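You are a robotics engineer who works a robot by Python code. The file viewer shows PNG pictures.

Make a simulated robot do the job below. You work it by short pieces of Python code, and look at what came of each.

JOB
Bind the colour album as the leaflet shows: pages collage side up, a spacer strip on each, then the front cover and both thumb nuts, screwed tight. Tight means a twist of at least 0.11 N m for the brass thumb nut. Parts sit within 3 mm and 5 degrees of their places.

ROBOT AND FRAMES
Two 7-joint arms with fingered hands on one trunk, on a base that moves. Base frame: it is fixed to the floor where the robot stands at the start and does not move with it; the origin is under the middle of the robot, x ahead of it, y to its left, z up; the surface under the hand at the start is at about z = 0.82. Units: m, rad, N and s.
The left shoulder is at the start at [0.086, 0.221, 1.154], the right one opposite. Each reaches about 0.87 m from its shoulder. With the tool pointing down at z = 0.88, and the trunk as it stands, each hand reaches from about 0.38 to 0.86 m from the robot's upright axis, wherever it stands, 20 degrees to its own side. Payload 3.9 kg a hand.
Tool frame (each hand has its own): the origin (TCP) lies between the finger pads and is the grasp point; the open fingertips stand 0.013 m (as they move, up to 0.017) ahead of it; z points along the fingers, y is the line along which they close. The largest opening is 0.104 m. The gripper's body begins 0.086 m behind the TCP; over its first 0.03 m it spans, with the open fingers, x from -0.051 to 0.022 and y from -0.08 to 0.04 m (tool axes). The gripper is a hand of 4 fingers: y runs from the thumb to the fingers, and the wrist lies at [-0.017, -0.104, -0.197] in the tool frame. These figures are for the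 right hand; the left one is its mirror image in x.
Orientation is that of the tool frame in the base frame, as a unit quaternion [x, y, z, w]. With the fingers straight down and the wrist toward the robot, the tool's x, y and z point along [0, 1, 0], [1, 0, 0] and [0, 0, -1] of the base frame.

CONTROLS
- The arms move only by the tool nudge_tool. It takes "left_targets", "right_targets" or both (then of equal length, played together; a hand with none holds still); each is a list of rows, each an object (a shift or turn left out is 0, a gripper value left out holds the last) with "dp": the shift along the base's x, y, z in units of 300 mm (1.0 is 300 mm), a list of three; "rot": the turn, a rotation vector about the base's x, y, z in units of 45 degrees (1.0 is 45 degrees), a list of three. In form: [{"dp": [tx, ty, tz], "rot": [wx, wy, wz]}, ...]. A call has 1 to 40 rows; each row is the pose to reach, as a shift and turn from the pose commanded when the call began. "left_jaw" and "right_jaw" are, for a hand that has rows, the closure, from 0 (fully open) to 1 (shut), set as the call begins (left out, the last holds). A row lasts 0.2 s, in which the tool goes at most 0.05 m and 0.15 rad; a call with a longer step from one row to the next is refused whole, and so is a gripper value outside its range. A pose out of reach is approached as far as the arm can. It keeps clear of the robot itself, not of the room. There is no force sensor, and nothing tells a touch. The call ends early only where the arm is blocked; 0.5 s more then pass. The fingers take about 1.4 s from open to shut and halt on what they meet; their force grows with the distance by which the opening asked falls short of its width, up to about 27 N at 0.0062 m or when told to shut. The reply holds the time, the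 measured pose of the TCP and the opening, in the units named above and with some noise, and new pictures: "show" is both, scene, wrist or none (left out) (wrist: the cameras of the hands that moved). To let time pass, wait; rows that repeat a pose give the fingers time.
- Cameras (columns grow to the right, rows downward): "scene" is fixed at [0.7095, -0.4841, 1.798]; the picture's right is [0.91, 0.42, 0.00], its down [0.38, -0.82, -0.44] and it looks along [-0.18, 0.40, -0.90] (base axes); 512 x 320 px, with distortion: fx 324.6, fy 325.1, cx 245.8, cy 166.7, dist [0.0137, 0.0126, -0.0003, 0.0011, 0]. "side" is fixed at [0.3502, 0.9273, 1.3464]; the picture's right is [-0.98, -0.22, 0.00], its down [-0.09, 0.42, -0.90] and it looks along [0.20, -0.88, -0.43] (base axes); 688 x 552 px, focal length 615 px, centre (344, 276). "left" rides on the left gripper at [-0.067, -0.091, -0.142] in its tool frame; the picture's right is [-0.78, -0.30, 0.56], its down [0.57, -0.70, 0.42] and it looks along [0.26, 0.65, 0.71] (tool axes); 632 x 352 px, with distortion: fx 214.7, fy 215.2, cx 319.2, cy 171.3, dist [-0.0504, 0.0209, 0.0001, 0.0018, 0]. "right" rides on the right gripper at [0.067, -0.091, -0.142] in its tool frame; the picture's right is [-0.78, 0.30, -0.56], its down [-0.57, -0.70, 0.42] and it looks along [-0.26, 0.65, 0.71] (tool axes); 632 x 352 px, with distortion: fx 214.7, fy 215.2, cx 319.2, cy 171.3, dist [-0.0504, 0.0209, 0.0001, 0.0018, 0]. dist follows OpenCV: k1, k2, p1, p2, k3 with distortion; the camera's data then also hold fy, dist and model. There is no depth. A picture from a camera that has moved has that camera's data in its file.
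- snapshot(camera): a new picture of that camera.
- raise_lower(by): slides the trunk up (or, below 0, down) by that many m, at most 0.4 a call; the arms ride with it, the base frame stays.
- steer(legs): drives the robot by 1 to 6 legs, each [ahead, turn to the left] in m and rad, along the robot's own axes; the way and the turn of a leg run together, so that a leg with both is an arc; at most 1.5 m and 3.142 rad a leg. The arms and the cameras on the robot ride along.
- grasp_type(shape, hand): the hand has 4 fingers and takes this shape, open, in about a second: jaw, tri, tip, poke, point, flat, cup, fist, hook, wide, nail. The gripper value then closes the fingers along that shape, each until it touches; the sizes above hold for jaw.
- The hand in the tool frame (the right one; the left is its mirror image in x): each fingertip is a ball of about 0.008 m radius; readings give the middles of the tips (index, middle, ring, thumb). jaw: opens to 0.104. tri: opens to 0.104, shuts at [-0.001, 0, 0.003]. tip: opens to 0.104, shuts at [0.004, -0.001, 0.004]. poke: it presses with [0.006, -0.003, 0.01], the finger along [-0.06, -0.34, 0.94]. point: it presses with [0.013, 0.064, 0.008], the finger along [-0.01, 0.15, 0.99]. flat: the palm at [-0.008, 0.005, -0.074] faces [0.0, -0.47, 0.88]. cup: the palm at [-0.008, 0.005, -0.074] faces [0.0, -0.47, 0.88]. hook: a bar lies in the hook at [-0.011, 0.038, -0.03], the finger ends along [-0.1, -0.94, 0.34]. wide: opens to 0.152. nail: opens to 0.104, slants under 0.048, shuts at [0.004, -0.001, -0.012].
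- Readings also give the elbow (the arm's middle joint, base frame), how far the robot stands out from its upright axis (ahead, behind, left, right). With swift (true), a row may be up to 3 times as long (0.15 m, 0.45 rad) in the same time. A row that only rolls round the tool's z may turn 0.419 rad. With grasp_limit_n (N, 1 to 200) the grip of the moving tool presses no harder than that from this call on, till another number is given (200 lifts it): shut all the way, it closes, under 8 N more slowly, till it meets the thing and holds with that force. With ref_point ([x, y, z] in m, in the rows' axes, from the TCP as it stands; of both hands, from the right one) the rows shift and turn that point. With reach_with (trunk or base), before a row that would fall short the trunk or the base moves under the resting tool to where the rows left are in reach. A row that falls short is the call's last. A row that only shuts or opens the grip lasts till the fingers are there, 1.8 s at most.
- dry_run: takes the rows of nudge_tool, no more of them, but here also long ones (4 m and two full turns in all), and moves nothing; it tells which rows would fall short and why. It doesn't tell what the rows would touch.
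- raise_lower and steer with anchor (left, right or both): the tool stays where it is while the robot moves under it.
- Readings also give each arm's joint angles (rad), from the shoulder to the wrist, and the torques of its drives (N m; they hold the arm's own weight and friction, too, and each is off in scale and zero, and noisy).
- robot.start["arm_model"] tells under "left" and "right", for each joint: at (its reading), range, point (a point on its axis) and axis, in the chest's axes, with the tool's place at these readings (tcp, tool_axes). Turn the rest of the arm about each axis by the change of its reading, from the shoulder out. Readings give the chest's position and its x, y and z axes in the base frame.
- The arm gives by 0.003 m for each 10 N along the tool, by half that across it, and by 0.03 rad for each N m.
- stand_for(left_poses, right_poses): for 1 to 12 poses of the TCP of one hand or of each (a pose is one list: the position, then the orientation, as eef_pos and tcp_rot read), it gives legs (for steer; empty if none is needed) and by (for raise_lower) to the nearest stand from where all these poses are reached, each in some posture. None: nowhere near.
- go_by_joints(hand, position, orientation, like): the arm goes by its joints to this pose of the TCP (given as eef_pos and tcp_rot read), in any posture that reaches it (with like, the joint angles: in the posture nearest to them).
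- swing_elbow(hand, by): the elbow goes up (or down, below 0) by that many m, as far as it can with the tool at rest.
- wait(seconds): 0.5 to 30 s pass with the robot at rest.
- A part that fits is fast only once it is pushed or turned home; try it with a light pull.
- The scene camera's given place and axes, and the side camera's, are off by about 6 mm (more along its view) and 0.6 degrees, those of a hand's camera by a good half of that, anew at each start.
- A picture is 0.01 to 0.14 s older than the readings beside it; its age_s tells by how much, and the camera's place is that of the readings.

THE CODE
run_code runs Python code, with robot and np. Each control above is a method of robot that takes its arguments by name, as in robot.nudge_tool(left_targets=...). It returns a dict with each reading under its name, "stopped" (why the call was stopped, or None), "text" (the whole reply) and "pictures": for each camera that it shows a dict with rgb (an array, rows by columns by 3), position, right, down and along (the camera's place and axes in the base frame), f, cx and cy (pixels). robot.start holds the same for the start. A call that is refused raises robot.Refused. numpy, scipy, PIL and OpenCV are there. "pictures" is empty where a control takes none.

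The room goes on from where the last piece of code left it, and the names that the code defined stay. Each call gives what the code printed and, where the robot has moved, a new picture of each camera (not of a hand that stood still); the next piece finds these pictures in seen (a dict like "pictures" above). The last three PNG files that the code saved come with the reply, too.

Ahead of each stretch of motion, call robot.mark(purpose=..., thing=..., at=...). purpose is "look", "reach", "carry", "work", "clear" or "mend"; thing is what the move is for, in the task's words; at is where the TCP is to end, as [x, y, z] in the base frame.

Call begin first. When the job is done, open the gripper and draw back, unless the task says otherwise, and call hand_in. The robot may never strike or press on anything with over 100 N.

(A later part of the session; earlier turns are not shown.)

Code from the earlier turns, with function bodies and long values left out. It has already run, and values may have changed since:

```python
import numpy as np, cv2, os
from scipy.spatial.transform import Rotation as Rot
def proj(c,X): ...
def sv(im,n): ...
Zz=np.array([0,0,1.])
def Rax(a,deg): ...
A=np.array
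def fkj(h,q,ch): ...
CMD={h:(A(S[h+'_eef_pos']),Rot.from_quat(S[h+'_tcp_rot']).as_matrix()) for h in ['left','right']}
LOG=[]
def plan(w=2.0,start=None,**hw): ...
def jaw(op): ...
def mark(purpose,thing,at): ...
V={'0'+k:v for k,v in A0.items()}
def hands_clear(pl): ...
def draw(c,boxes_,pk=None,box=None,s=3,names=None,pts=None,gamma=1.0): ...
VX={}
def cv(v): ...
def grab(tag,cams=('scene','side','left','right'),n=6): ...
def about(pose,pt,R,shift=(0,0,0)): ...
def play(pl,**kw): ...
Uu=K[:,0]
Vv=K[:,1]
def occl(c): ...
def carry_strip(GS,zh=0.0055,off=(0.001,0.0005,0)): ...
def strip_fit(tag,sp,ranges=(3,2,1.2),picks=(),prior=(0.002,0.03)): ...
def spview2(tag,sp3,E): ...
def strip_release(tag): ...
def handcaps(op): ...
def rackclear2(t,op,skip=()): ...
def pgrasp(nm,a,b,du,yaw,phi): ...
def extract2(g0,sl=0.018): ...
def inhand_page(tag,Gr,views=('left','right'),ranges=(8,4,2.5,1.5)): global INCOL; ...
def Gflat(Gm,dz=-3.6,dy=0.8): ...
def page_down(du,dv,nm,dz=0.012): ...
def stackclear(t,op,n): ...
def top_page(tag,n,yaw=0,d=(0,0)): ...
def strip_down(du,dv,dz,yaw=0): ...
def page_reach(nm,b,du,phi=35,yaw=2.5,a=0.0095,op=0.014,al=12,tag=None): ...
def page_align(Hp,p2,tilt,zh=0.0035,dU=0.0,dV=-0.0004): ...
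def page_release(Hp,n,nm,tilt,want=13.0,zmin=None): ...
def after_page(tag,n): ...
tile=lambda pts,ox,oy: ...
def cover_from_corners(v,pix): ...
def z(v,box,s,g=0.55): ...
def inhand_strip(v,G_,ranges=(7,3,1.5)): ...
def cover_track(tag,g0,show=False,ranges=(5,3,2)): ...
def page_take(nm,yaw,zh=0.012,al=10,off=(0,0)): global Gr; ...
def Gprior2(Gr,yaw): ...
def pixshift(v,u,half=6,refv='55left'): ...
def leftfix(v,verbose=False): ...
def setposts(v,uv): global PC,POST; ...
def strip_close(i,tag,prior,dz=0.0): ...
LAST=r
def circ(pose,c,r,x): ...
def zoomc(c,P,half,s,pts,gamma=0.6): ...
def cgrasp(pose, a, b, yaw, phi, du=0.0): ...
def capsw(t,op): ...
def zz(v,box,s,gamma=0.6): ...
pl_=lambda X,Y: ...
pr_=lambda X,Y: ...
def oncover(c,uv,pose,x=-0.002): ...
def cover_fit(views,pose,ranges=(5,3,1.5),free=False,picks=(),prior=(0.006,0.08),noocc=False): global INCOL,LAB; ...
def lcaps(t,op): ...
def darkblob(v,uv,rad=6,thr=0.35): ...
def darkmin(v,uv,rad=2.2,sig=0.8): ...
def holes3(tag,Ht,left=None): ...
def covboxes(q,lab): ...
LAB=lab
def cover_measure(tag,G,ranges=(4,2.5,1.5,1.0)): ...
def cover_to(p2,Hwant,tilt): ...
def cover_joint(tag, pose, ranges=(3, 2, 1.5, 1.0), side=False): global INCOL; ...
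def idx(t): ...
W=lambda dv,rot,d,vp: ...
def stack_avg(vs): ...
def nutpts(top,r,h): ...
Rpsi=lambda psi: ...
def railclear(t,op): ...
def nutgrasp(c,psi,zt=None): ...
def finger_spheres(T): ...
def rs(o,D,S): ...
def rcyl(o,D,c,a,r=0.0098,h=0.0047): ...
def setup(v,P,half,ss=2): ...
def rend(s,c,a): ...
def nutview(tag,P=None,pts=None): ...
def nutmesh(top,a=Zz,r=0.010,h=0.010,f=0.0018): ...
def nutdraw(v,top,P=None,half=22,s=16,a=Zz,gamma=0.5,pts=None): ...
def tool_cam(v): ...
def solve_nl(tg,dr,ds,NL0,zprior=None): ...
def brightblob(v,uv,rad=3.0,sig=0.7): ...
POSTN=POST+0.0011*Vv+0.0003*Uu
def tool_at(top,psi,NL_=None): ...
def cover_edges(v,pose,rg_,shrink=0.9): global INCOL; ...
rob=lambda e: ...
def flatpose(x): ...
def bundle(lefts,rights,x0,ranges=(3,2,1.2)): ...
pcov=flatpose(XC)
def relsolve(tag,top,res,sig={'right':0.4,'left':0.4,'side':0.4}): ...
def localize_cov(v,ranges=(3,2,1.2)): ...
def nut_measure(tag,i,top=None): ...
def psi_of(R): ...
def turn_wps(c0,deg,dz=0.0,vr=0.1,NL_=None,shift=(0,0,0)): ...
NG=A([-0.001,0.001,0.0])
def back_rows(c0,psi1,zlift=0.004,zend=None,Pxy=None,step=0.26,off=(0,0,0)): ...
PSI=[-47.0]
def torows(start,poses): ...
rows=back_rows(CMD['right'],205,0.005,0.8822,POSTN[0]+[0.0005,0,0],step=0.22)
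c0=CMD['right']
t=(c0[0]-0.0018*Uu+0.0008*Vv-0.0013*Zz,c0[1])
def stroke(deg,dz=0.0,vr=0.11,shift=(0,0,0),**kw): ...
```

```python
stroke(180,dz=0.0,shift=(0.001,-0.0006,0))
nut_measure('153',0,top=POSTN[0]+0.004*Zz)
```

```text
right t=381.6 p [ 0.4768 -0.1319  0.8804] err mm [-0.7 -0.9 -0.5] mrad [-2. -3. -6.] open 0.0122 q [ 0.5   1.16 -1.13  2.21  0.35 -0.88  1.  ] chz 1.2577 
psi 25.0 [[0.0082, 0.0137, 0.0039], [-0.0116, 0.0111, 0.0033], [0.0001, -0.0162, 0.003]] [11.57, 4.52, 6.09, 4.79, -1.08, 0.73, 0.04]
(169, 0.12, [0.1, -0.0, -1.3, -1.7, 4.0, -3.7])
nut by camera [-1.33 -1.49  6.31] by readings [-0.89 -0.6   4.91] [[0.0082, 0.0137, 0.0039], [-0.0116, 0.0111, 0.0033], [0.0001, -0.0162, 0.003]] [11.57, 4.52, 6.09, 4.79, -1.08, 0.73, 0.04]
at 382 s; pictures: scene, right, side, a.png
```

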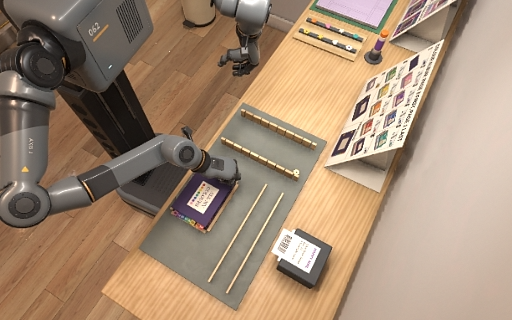

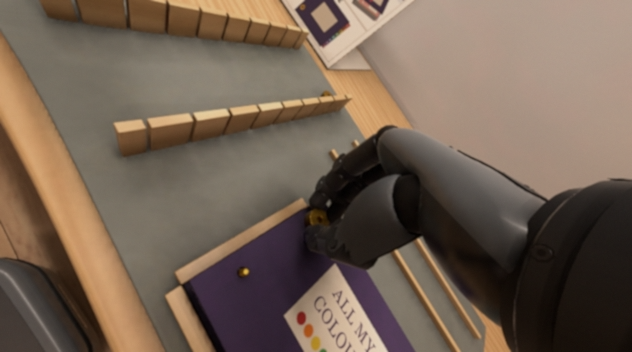

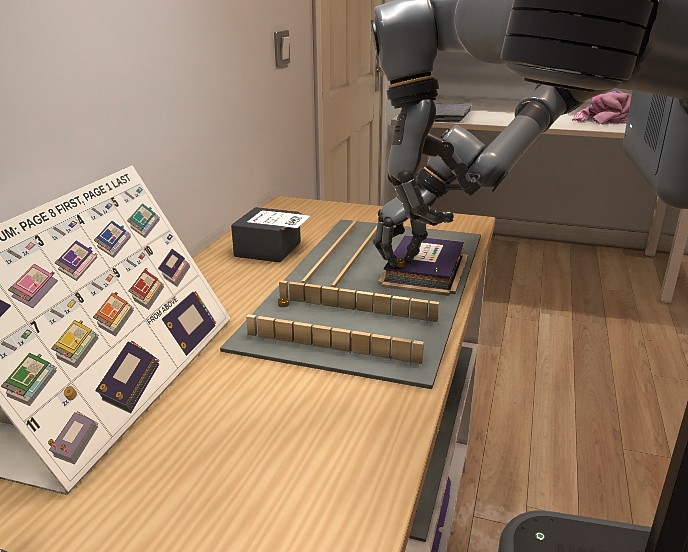

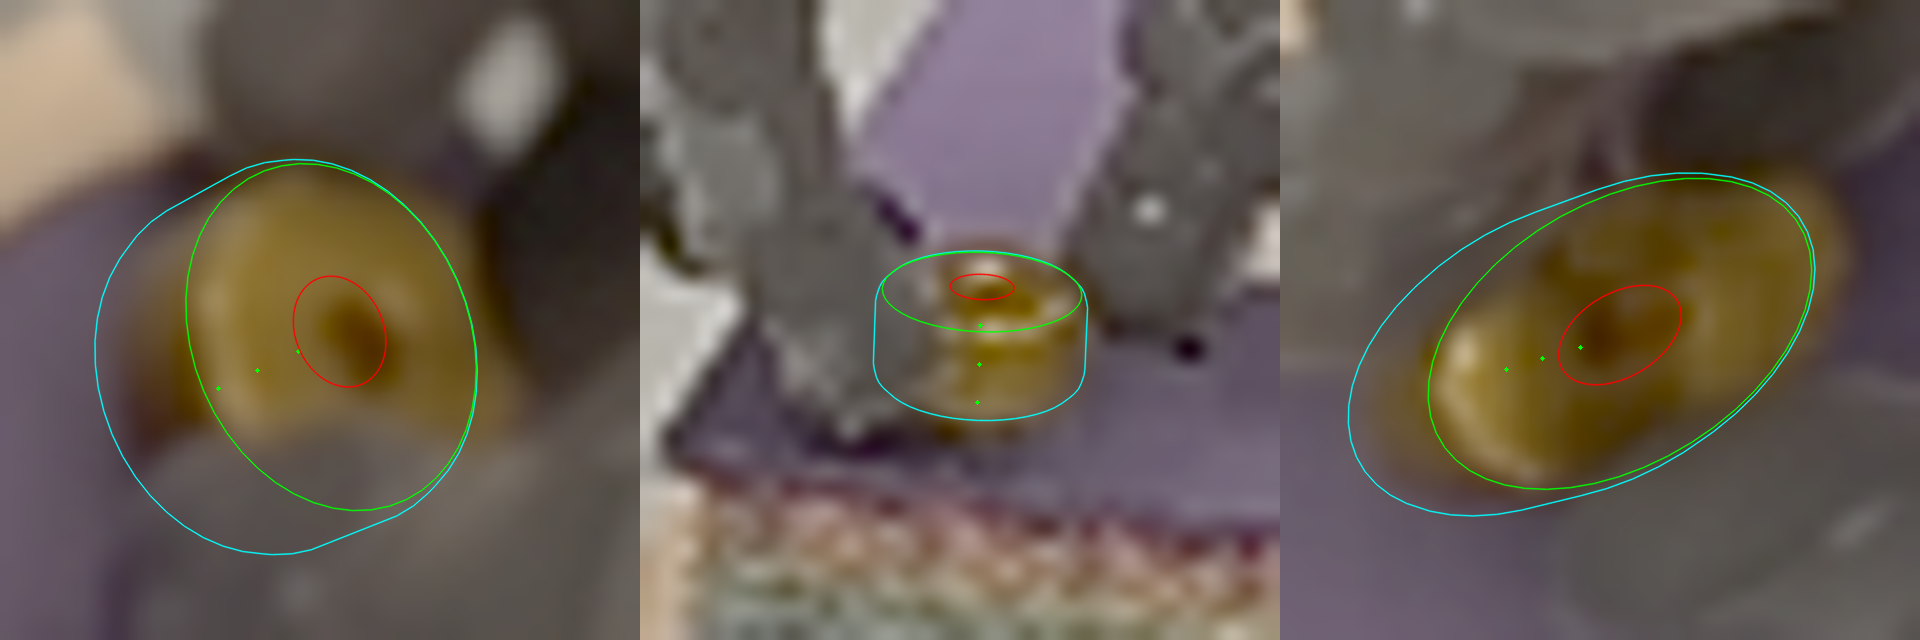

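```python
tg=('148','150','151','152','153')
sv(np.vstack([np.hstack([zz(t+'side',(391,254,410,273),20,0.6) for t in tg]),np.hstack([cv2.resize(zz(t+'left',(540,26,580,66),10,0.55),(380,380)) for t in ('147','148','149','152','153')])]),'a.png')
for t in tg:
    im=V[t+'side']['rgb'].astype(float)[254:273,399:403].mean(1); print(t,np.round((im[:,1]-im[:,2])/(im.sum(1)+10)*100).astype(int).tolist(),np.round(im.mean(1)).astype(int).tolist())
```

```text
148 [-11, -10, -9, -5, 1, 7, 15, 14, 13, 20, 22, 21, 14, 8, -6, -15, -6, -7, 0] [69, 67, 68, 71, 33, 48, 27, 29, 37, 27, 30, 33, 39, 6, 12, 12, 44, 28, 47]
150 [-7, -7, -5, -2, 10, 9, 19, 17, 9, 12, 10, 9, 5, -2, -5, -7, -9, -7, 1] [61, 49, 54, 57, 33, 79, 35, 35, 66, 35, 37, 33, 35, 23, 51, 53, 37, 27, 48]
151 [-12, -12, -11, -5, 8, 13, 24, 27, 21, 31, 29, 25, 15, 5, -5, -16, -7, -6, 1] [58, 56, 56, 56, 41, 67, 33, 37, 51, 35, 37, 39, 48, 5, 11, 12, 40, 28, 49]
152 [-11, -11, -9, -3, 12, 12, 21, 30, 18, 33, 29, 25, 15, 1, 0, -19, -6, -7, 1] [57, 56, 56, 64, 32, 74, 38, 31, 60, 31, 34, 39, 47, 3, 4, 4, 41, 28, 48]
153 [-11, -11, -11, -6, 4, 11, 29, 33, 16, 33, 29, 25, 16, 11, -4, -9, -7, -6, 1] [69, 66, 65, 67, 42, 67, 28, 27, 71, 32, 35, 38, 43, 21, 23, 25, 39, 32, 50]
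at 382 s; pictures: a.png
```

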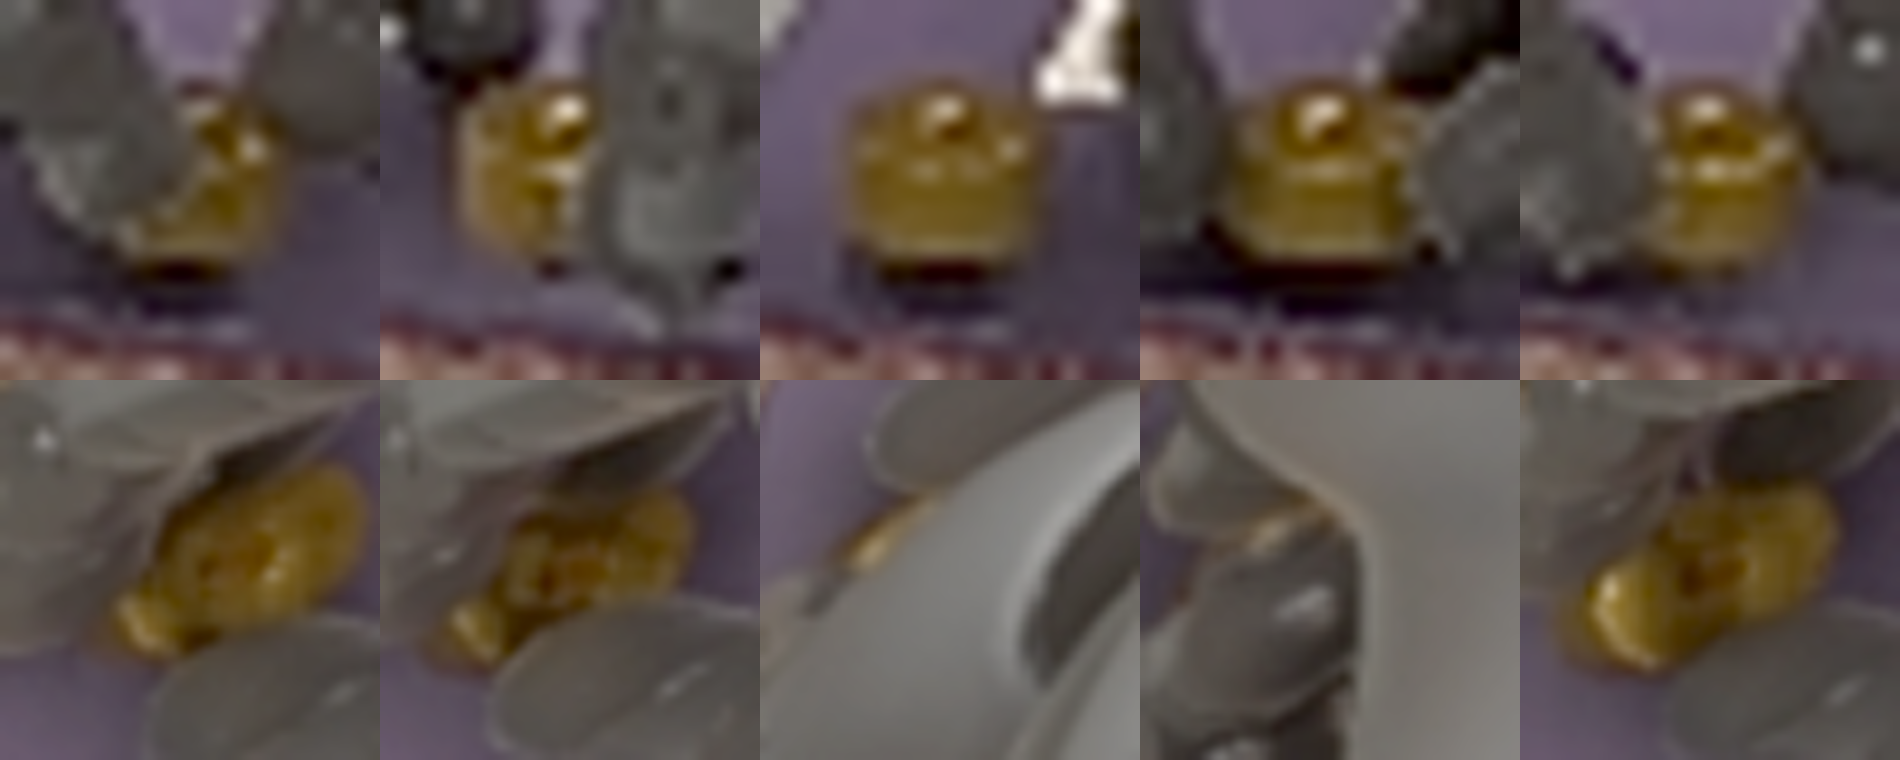

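```python
rr=[robot.snapshot(camera='scene') for _ in range(4)]
print([k for k in rr[0].keys()]); print([r.get('right_joint torques') for r in rr]); print(rr[0]['text'][:600])
q=A(LAST['right_joint angles']); pp,R_,P,J=fkj('right',q,A(LAST['chest position'])); print(J.round(3))
print([ (r['t'],r['right_joint torques'][4:]) for r in LOG[-40:]])
print([ (r['t'],r['left_joint torques'][4:]) for r in LOG[-25:]])
```

```text
['stopped', 'text', 'taken', 'pictures']
[None, None, None, None]
taken
[[ 0.354  0.094  0.369 -0.243 -0.135  0.01  -0.002]
 [ 0.12  -0.515 -0.01   0.393  0.026  0.209  0.037]
 [ 0.389 -0.024  0.384  0.231 -0.107  0.067  0.01 ]
 [-0.    -0.879  0.309  0.644  0.375  0.835  0.549]
 [-0.955 -0.141 -0.895 -0.051  0.891 -0.205  0.25 ]
 [ 0.296 -0.455 -0.321  0.764 -0.256  0.511 -0.797]]
[(299.2, [0.09, -0.17, -0.11]), (300.7, [0.08, -0.19, -0.08]), (302.4, [-0.32, -0.16, -0.11]), (303.8, [-0.33, -0.12, -0.12]), (309.4, [-0.06, -0.07, -0.05]), (310.3, [0.0, -0.05, -0.07]), (313.8, [-0.25, 0.54, -0.06]), (314.9, [-0.17, 0.38, -0.08]), (315.8, [-0.29, 0.54, -0.04]), (317.1, [-0.31, 0.54, -0.06]), (318.9, [-0.29, 0.45, -0.04]), (323.5, [0.36, 0.36, -0.11]), (324.8, [0.35, 0.42, -0.15]), (326.4, [0.23, 0.36, -0.11]), (328.2, [0.48, 0.53, -0.07]), (332.7, [0.11, -0.05, -0.09]), (334.1, [0.14, -0.09, -0.1]), (335.0, [0.25, -0.18, -0.11]), (336.6, [0.12, -0.1, -0.19]), (337.9, [0.15, -0.15, -0.08]), (339.8, [-0.07, 0.05, -0.12]), (341.2, [-0.09, 0.0, -0.07]), (344.2, [-0.35, -0.17, -0.11]), (348.5, [-1.26, 0.51, 0.07]), (349.7, [-0.74, 0.36, -0.08]), (350.7, [-0.84, 0.28, 0.01]), (351.8, [-1.08, 0.41, -0.03]), (352.9, [-1.1, 0.49, 0.01]), (354.3, [-1.11, 0.43, -0.01]), (355.1, [-1.15, 0.46, -0.02]), (356.1, [-1.04, 0.43, -0.03]), (357.3, [-1.23, 0.4, 0.05]), (361.1,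 [-1.14, 0.49, -0.05]), (361.8, [-1.26, 0.4, 0.06]), (363.5, [-0.5, 0.19, -0.01]), (367.4, [-0.75, -0.04, 0.0]), (368.9, [-1.4, -0.11, -0.06]), (373.8, [-0.31, -0.61, 0.04]), (374.8, [-0.31, -0.44, -0.05]), (381.6, [-1.08, 0.73, 0.04])]
[(332.7, [-0.76, -0.39, 0.4]), (334.1, [-0.63, -0.33, 0.44]), (335.0, [-0.66, -0.32, 0.47]), (336.6, [-0.63, -0.32, 0.45]), (337.9, [-0.62, -0.29, 0.49]), (339.8, [-0.63, -0.3, 0.49]), (341.2, [-0.67, -0.33, 0.43]), (344.2, [-0.61, -0.26, 0.54]), (348.5, [-0.61, -0.31, 0.41]), (349.7, [-0.7, -0.34, 0.41]), (350.7, [-0.62, -0.33, 0.45]), (351.8, [-0.65, -0.35, 0.4]), (352.9, [-0.67, -0.3, 0.5]), (354.3, [-0.67, -0.32, 0.41]), (355.1, [-0.65, -0.33, 0.47]), (356.1, [-0.63, -0.3, 0.46]), (357.3, [-0.6, -0.4, 0.55]), (361.1, [-0.57, -0.3, 0.49]), (361.8, [-0.6, -0.27, 0.4]), (363.5, [-0.57, -0.35, 0.37]), (367.4, [-0.65, -0.28, 0.47]), (368.9, [-0.65, -0.37, 0.44]), (373.8, [-0.54, -0.31, 0.5]), (374.8, [-0.71, -0.35, 0.46]), (381.6, [-0.58, -0.33, 0.45])]
at 382 s; pictures: none, as the robot has not moved
```

```python
stroke(70,dz=-0.0012,shift=(0.0005,0.0006,0))
grab('154',('right','side'),6)
sv(np.hstack([zz('154side',(385,248,415,278),20,0.6),zoomc(cv('154right'),POSTN[0]+0.005*Zz,25,12,None,0.5)]),'a.png')
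```

```text
right t=384.7 p [ 0.4782 -0.1305  0.8788] err mm [-1.2 -1.  -0.9] mrad [-2. -1. -6.] open 0.0123 q [ 0.44  0.63 -1.04  2.02  0.07 -1.88  1.89] chz 1.2576 
psi -45.0 [[0.0083, 0.0132, 0.0031], [-0.0114, 0.0113, 0.0033], [0.0001, -0.0162, 0.003]] [13.48, 0.79, 4.72, 4.82, -1.41, 0.25, 0.12]
at 385 s; pictures: scene, right, side, a.png
```

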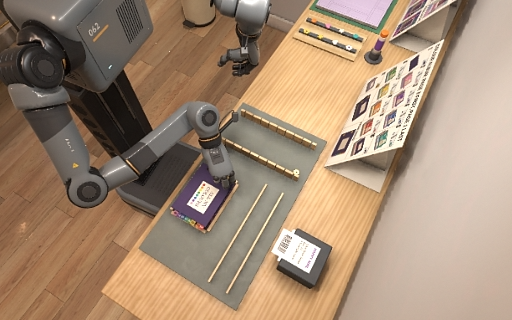

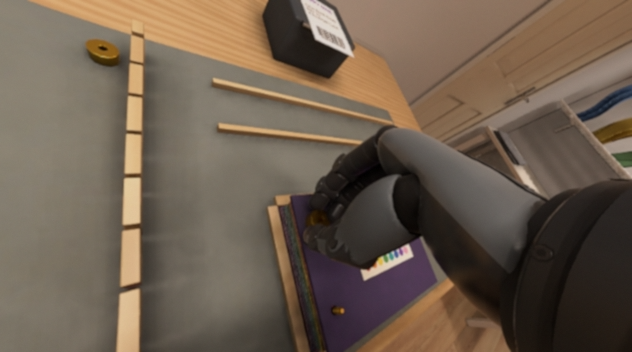

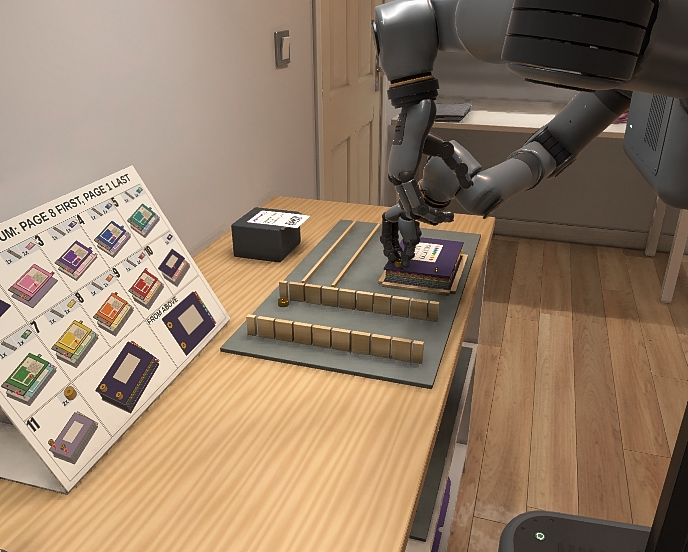

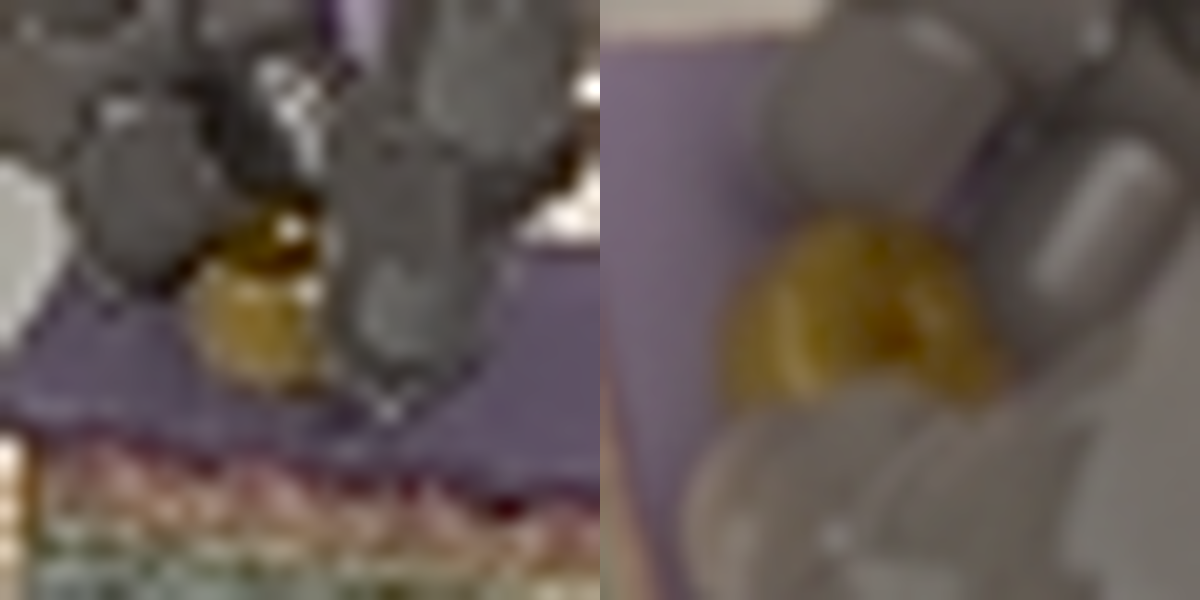

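```python
import inspect
grab('155',('right','side','left','scene'),16)
P=POSTN[0]+0.0*Zz
ims=[]
for t in ['148','151','152','153','154','155']:
    if t+'side' in V:
        ims.append(zoomc(cv(t+'side'),P,14,11,None,0.6))
print(len(ims))
a=np.hstack(ims)
ims2=[]
for t in ['148','151','152','153','154','155']:
    if t+'left' in V:
        ims2.append(zoomc(cv(t+'left'),P,14,11,None,0.6))
    else: ims2.append(np.zeros((308,308,3),np.uint8))
ims3=[]
for t in ['148','151','152','153','154','155']:
    if t+'right' in V:
        try: ims3.append(cv2.resize(zoomc(cv(t+'right'),P,28,11,None,0.6),(308,308)))
        except Exception as e: ims3.append(np.zeros((308,308,3),np.uint8))
    else: ims3.append(np.zeros((308,308,3),np.uint8))
sv(np.vstack([a,np.hstack(ims2),np.hstack(ims3)]),'a.png')
sv(np.hstack([cv2.resize(V['155side']['rgb'],None,fx=1.3,fy=1.3)[:704],cv2.resize(V['155right']['rgb'],None,fx=2,fy=2)[:704,100:1100]]),'b.png')
print(LAST['text'])
```

```text
6
t: 384.7
left_eef_pos: [0.3825, 0.1096, 1.0832]
left_tcp_rot: [0.434, 0.808, -0.277, -0.286]
left_opening: 0.0399
left_shape: jaw
left_fingertips: [[-0.009, 0.0267, 0.0042], [0.0109, 0.0281, 0.0035], [0.0326, 0.0279, 0.0], [0.0007, -0.029, 0.0031]]
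left_joint angles: [1.452, 1.21, -1.244, 2.241, 1.932, -1.686, 1.848]
left_joint torques: [13.62, 5.83, 7.91, 0.78, -0.63, -0.34, 0.45]
left_elbow: [0.2903, 0.4259, 1.3219]
right_eef_pos: [0.4782, -0.1305, 0.8788]
right_tcp_rot: [0.925, 0.38, 0.0, 0.001]
right_opening: 0.0123
right_shape: tri
right_fingertips: [[0.0083, 0.0132, 0.0031], [-0.0114, 0.0113, 0.0033], [-0.0298, -0.0037, -0.0641], [0.0001, -0.0162, 0.003]]
right_joint angles: [0.435, 0.632, -1.04, 2.023, 0.073, -1.881, 1.888]
right_joint torques: [13.48, 0.79, 4.72, 4.82, -1.41, 0.25, 0.12]
right_elbow: [0.2092, -0.3619, 1.0416]
right joints allow a turn about the tool's z of: [0.175, -5.236]
trunk travel left (down, up): [-0.71, 0.23]
robot x, y, heading: [-0.0008, -0.0004, -0.001]
stands out: [0.523, 0.235, 0.49, 0.434]
chest position: [-0.0011, -0.0011, 1.2576]
chest axes: [[1.0, 0.0001, 0.0004], [-0.0001, 1.0, 0.0001], [-0.0004, -0.0001, 1.0]]
at 385 s; pictures: a.png, b.png
```

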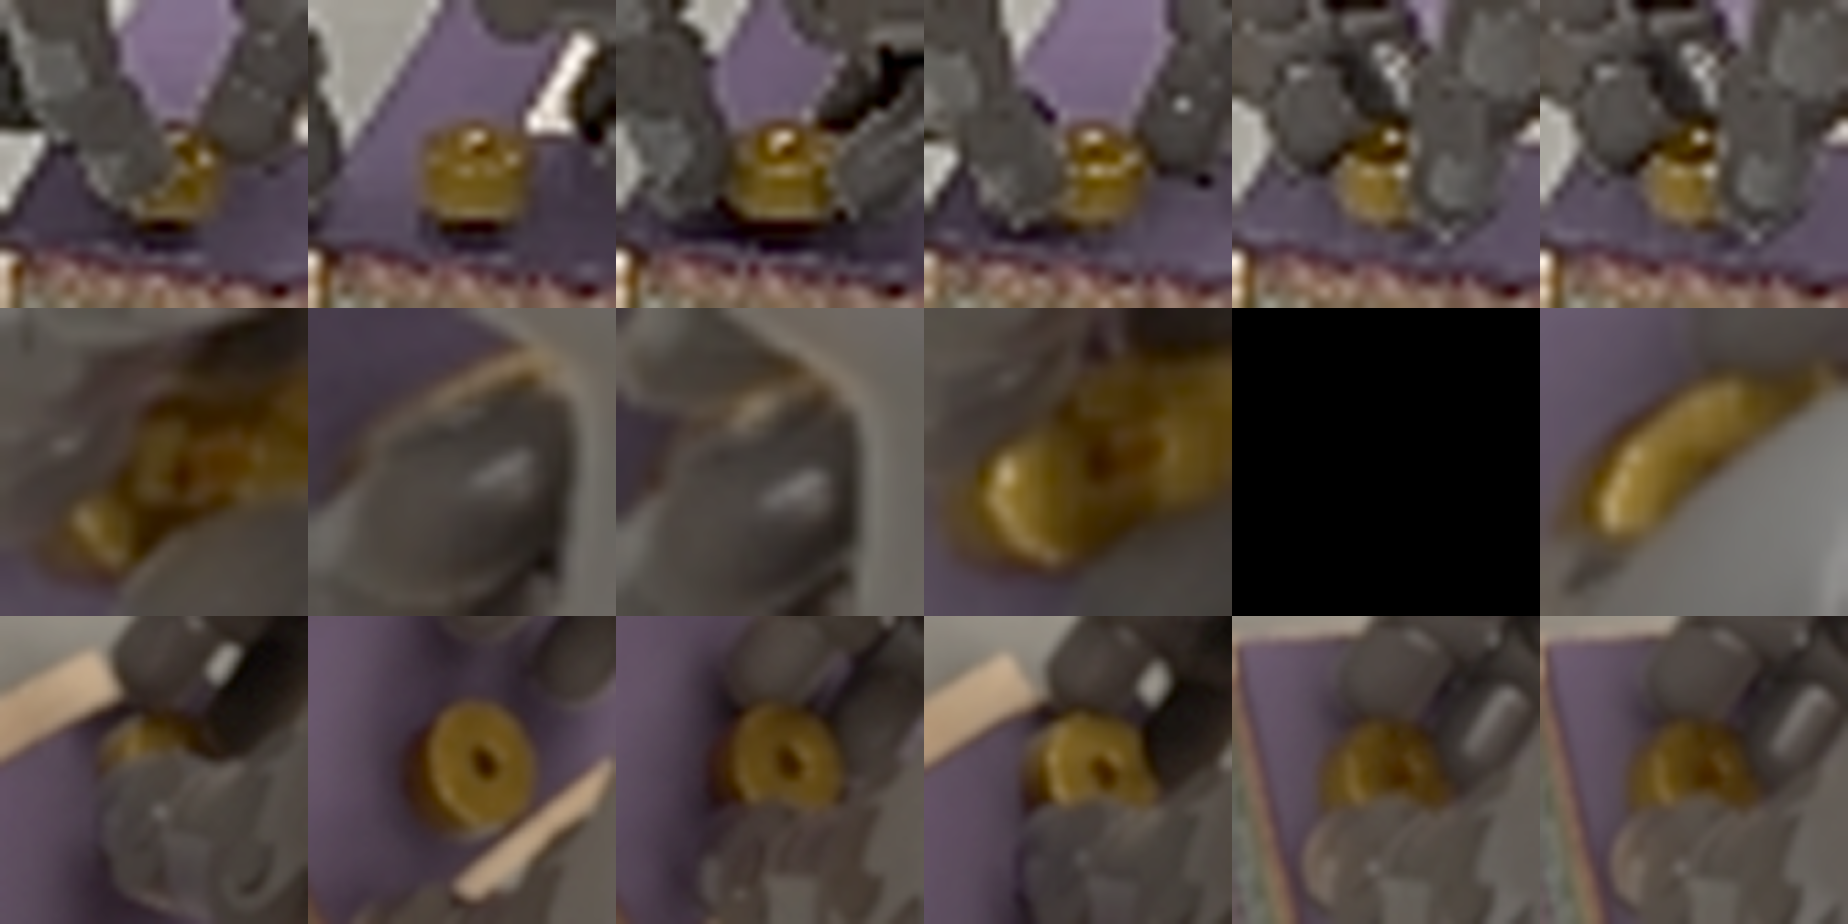

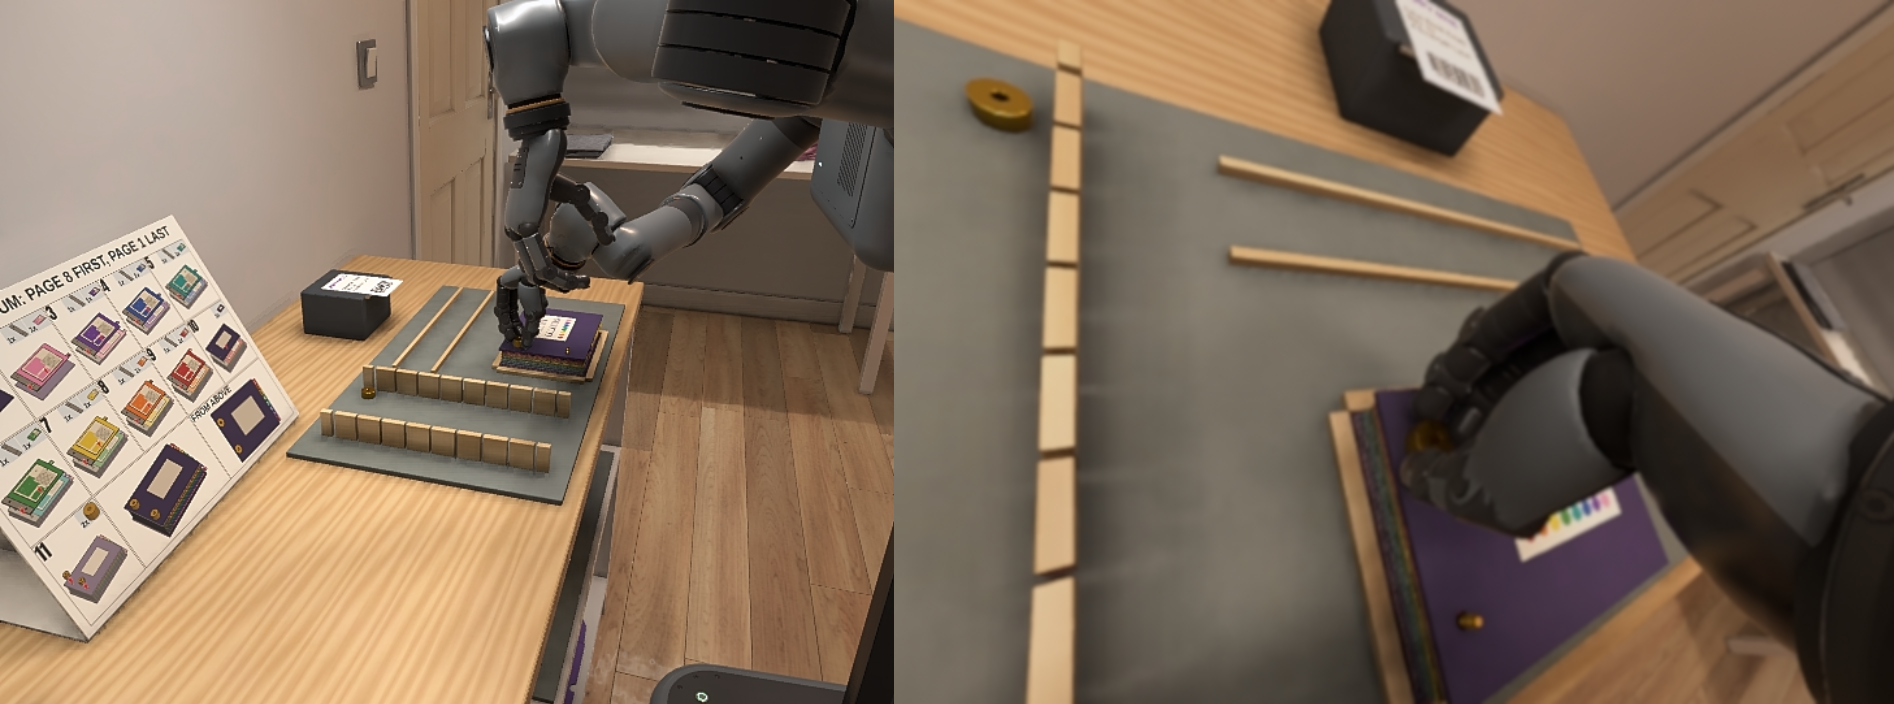

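```python
rows=back_rows(CMD['right'],205,0.005,0.8822,POSTN[0]+[0.0005,0,0],step=0.22)
print(len(rows), robot.dry_run(right_targets=torows(CMD['right'],rows))['text'][:200])
print(V['151right']['tool'])
```

```text
21 every row is in reach
right fingertips at the last pose, as now bent (base frame): [[0.472, -0.145, 0.878], [0.466, -0.127, 0.878], [0.472, -0.104, 0.945], [0.494, -0.126, 0.878]]
(array([ 0.4816, -0.1334,  0.8818]), array([[ 0.4237, -0.9058,  0.0011],
       [-0.9058, -0.4237,  0.0017],
       [-0.0011, -0.0017, -1.    ]]))
at 385 s; pictures: scene, side
```

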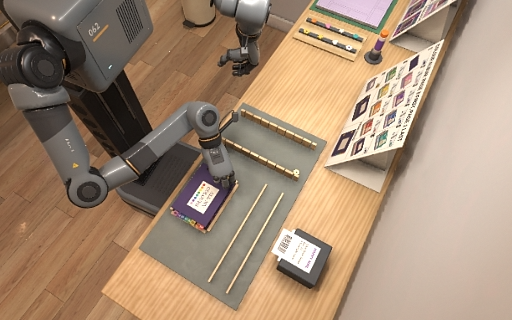

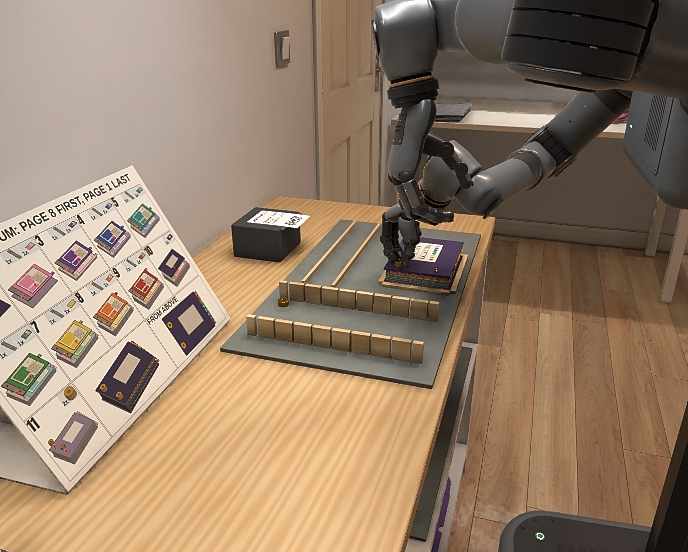

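```python
mark('reach','brass thumb nut',rows[-1][0])
play({'right':[CMD['right']]+rows},rjaw=jaw(0.042)); PSI[0]=205
grab('156',('right','side','left'),16)
print(V['156right']['tool'])
P=POSTN[0]+0.0*Zz
sv(np.vstack([np.hstack([zoomc(cv(t+'side'),P,14,20,None,0.6) for t in ('151','156')]),np.hstack([zoomc(cv(t+'right'),P,20,14,None,0.6) for t in ('151','156')])]),'a.png')
```

```text
right t=390.5 p [ 0.482  -0.1317  0.88  ] err mm [ 1.1  0.7 -2.2] mrad [3. 1. 3.] open 0.0415 q [ 1.2   0.68 -1.43  1.54  1.76 -1.8  -2.47] chz 1.2563 
(array([ 0.482 , -0.1317,  0.88  ]), array([[ 0.4252, -0.9051, -0.0006],
       [-0.9051, -0.4252,  0.0028],
       [-0.0028, -0.0006, -1.    ]]))
at 391 s; pictures: scene, right, side, a.png
```

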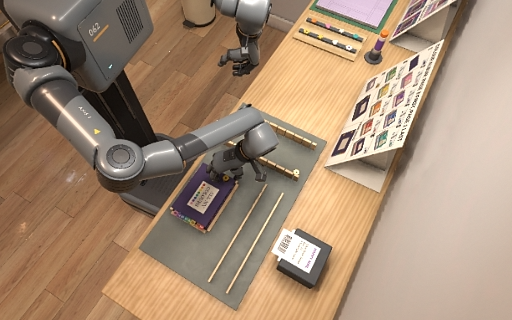

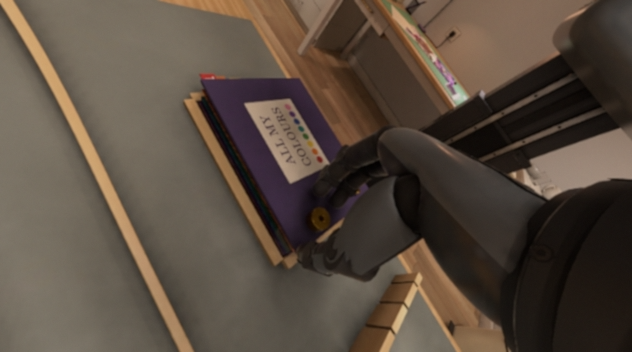

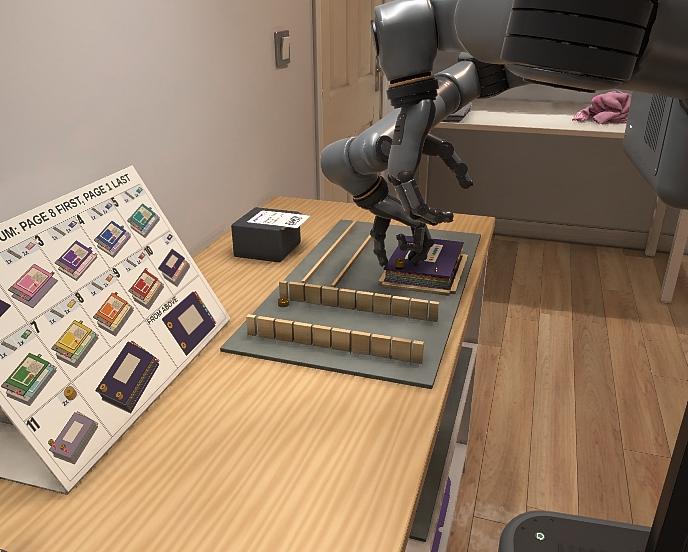

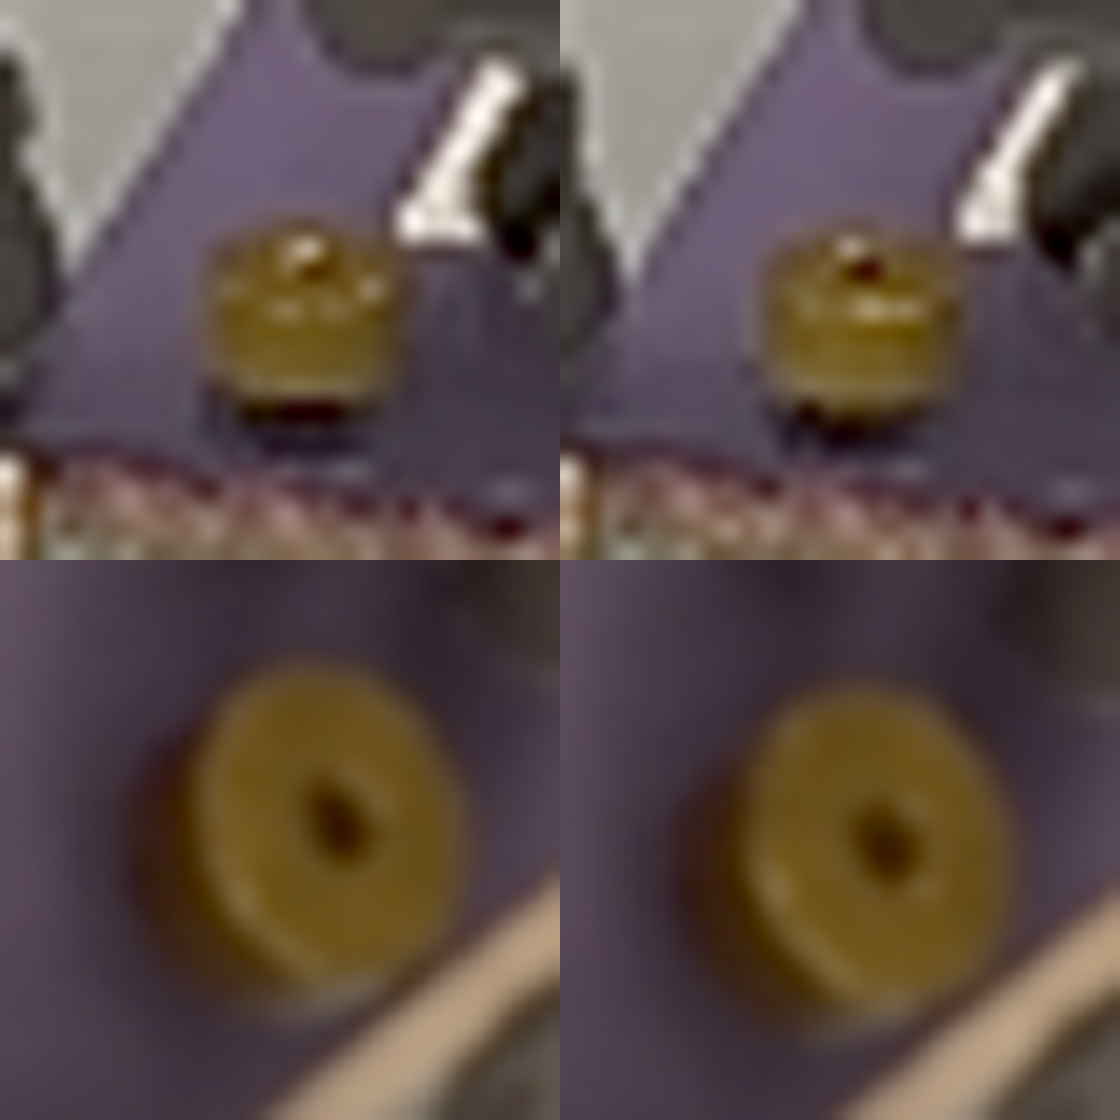

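```python
def brass(c,P,half):
    u=proj(c,P)[0]; x0,y0=int(u[0]-half),int(u[1]-half)
    im=c['rgb'][y0:y0+2*half,x0:x0+2*half].astype(np.float32)
    im=(im/255)**2.2
    y=(im[...,0]+im[...,1])/2-im[...,2]*0.85
    return y,(x0,y0),im
def cen(tag,P,half=8):
    c=cv(tag); y,o,im=brass(c,P,half)
    g=(im/ im.sum(-1,keepdims=True).clip(1e-4))
    m=np.clip((0.40-g[...,2])/0.30,0,1)
    return m,o
for t in ('151','156'):
    m,o=cen(t+'side',POSTN[0]+0.0*Zz,8)
    m=m[:13]
    yy,xx=np.mgrid[:m.shape[0],:m.shape[1]]
    print(t,m.sum().round(1),(o[0]+(m*xx).sum()/m.sum()).round(2),(o[1]+(m*yy).sum()/m.sum()).round(2))
    print(np.round(m[:,5:11].mean(1),2))
c=cv('156side'); print(proj(c,POSTN[0]+0.001*Zz)-proj(c,POSTN[0]))
for t in ('151','156'):
    try:
        print(t,localize_cov(t+'right'))
    except Exception as e: print(e)
tops=[POSTN[0]+z*Zz for z in (0.0055,0.0048)]
sv(np.vstack([np.hstack([nutdraw(t+'side',tp,P=POSTN[0],half=14,s=20) for t,tp in zip(('151','156'),tops)]),np.hstack([nutdraw(t+'right',tp,P=POSTN[0],half=20,s=14) for t,tp in zip(('151','156'),tops)])]),'a.png')
```

```text
151 88.1 400.01 261.23
[0.   0.   0.   0.   0.14 0.75 0.94 1.   1.   1.   1.   1.   1.  ]
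156 85.4 399.94 261.32
[0.   0.   0.   0.   0.08 0.58 0.93 1.   1.   0.99 1.   1.   1.  ]
[[ 0.0191 -0.4831]]
151 (107, 0.07, [-0.5, 0.3, -1.0, -1.4, -1.1, -1.9])
156 (136, 0.14, [0.3, -0.8, -0.8, 0.2, 1.5, -0.3])
at 391 s; pictures: a.png
```

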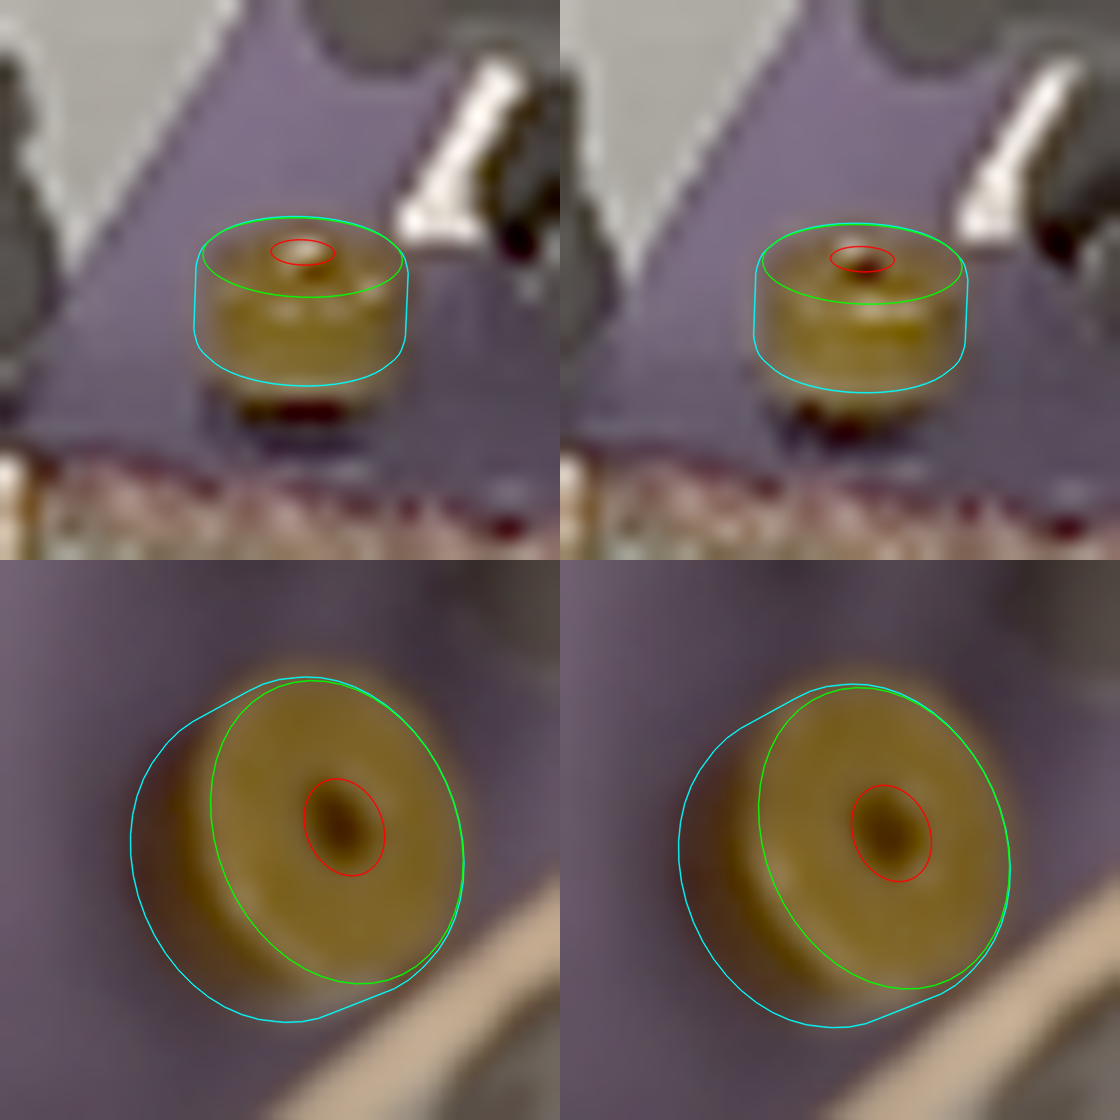

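```python
for t in ('151','152','153','154','156'):
    if t+'right' in V:
        m=V[t+'right']['tool']
        try: tl=tool_cam(t+'right')
        except Exception as e: tl=m
        top=POSTN[0]+0.005*Zz
        psi=np.degrees(np.arctan2(m[1][1,1],m[1][0,1]))
        print(t,round(psi),'read',m[0].round(4),'nut in tool (read)',(m[1].T@(top-m[0])*1e3).round(1),'cam',(tl[1].T@(top-tl[0])*1e3).round(1),A(V[t+'right']['rd']['right_fingertips'])[[0,1,3]].tolist())
print(CMD['right'][0])
for r in LOG[-8:]:
    print(r['t'],r['right_eef_pos'],r['right_opening'],r['right_joint angles'],r['right_joint torques'])
```

```text
151 -155 read [ 0.4816 -0.1334  0.8818] nut in tool (read) [-2.4  1.7  5.3] cam [-2.9  2.9  5.4] [[0.0079, 0.0295, 0.0041], [-0.0112, 0.0293, 0.0044], [-0.0002, -0.03, 0.004]]
152 -155 read [ 0.4786 -0.1304  0.8787] nut in tool (read) [1.5 0.2 2.2] cam [0.1 1.7 1.5] [[0.0081, 0.0147, 0.0045], [-0.0104, 0.0122, 0.0034], [-0.0003, -0.0162, 0.0032]]
153 25 read [ 0.4768 -0.1319  0.8804] nut in tool (read) [-0.9  2.1  3.9] cam [-0.4  2.9  5.3] [[0.0082, 0.0137, 0.0039], [-0.0116, 0.0111, 0.0033], [0.0001, -0.0162, 0.003]]
154 -45 read [ 0.4782 -0.1305  0.8788] nut in tool (read) [-0.3  1.6  2.3] cam [-0.3  1.6  2.3] [[0.0083, 0.0132, 0.0031], [-0.0114, 0.0113, 0.0033], [0.0001, -0.0162, 0.003]]
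156 -155 read [ 0.482  -0.1317  0.88  ] nut in tool (read) [-1.1  2.7  3.5] cam [-1.2  2.4  4.7] [[0.0093, 0.028, 0.004], [-0.011, 0.0284, 0.0036], [-0.0001, -0.0294, 0.0034]]
[ 0.4809 -0.1324  0.8822]
363.5 [0.4749, -0.1272, 0.8836] 0.0116 [0.412, 1.112, -1.019, 2.218, 0.407, -0.913, 0.857] [9.2, 4.85, 3.1, 3.39, -0.5, 0.19, -0.01]
367.4 [0.4824, -0.1273, 0.8832] 0.0122 [0.365, 0.524, -0.951, 1.977, -0.037, -1.911, 1.801] [9.56, 0.65, 3.01, 3.86, -0.75, -0.04, 0.0]
368.9 [0.4824, -0.1292, 0.8792] 0.031 [0.365, 0.524, -0.953, 1.974, -0.037, -1.908, 1.803] [12.65, 0.23, 3.38, 6.01, -1.4, -0.11, -0.06]
373.8 [0.4816, -0.1334, 0.8818] 0.0422 [1.19, 0.672, -1.415, 1.536, 1.747, -1.808, -2.47] [19.72, 4.24, 6.21, 1.37, -0.31, -0.61, 0.04]
374.8 [0.4786, -0.1304, 0.8787] 0.0143 [1.187, 0.672, -1.414, 1.539, 1.747, -1.806, -2.463] [19.39, 4.11, 6.2, 1.23, -0.31, -0.44, -0.05]
381.6 [0.4768, -0.1319, 0.8804] 0.0122 [0.496, 1.164, -1.134, 2.213, 0.354, -0.885, 1.005] [11.57, 4.52, 6.09, 4.79, -1.08, 0.73, 0.04]
384.7 [0.4782, -0.1305, 0.8788] 0.0123 [0.435, 0.632, -1.04, 2.023, 0.073, -1.881, 1.888] [13.48, 0.79, 4.72, 4.82, -1.41, 0.25, 0.12]
390.5 [0.482, -0.1317, 0.88] 0.0415 [1.204, 0.675, -1.429, 1.536, 1.761, -1.798, -2.471] [19.17, 4.16, 6.02, 1.44, -0.43, -0.5, 0.06]
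at 391 s; pictures: none, as the robot has not moved
```

```python
def grip_turn(i,deg=250,z0=0.8810,z1=0.8795,d0=(-0.0008,0),d1=(0.0006,0.0007),op=0.0105,F=10,vr=0.14):
    R=CMD['right'][1]; Pv=A([POSTN[i][0]+d0[0],POSTN[i][1]+d0[1],z0]); c0=(Pv-R@NG,R)
    mark('work','brass thumb nut',c0[0])
    n=int(np.ceil(np.radians(deg)/vr)); sh=A([d1[0]-d0[0],d1[1]-d0[1],z1-z0])
    rows=[c0,c0,c0]+[about(c0,Pv,Rax(Zz,-deg*k/n),sh*k/n) for k in range(1,n+1)]
    txt=robot.dry_run(right_targets=torows(CMD['right'],rows))['text']
    if not txt.startswith('every row'): print(txt); raise RuntimeError('reach')
    play({'right':rows},rjaw=jaw(op),grasp_limit_n=F); PSI[0]-=deg
    print('psi',PSI[0],A(LAST['right_fingertips'])[[0,1,3]].tolist(),LAST['right_joint torques'])
def open_back(i,psi1=205,zend=0.8815,d=(-0.0008,0)):
    rows=back_rows(CMD['right'],psi1,0.004,zend,POSTN[i]+A([d[0],d[1],0]),step=0.24)
    mark('reach','brass thumb nut',rows[-1][0])
    play({'right':[CMD['right']]+rows},rjaw=jaw(0.040)); PSI[0]=psi1
def nut_h(tag,i,z,ref='156'):
    grab(tag,('right','side'),16); print(localize_cov(tag+'right')); VX[tag+'side']=VX.get('137side',np.zeros(6))
    top=POSTN[i]+z*Zz; tl=tool_cam(tag+'right'); print('nut in tool',(tl[1].T@(top-tl[0])*1e3).round(1))
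    sv(np.vstack([np.hstack([nutdraw(t+'side',top,P=POSTN[i],half=14,s=20) for t in (ref,tag)]),np.hstack([nutdraw(t+'right',top,P=POSTN[i],half=20,s=14) for t in (ref,tag)])]),'a.png')
grip_turn(0)
grab('157',('right','side','left'),8)
sv(nutview('157'),'a.png')
```

```text
right t=398.0 p [ 0.4786 -0.129   0.8794] err mm [-1.1  0.8 -0.1] mrad [ 3. -1.  0.] open 0.0116 q [ 0.45  0.65 -1.06  2.03  0.1  -1.88  1.91] chz 1.2568 
psi -45 [[0.0081, 0.0128, 0.0039], [-0.011, 0.0133, 0.0043], [-0.0005, -0.0148, 0.0019]] [12.93, 2.17, 3.99, 5.26, -1.43, -0.07, -0.03]
at 398 s; pictures: scene, right, side, a.png
```

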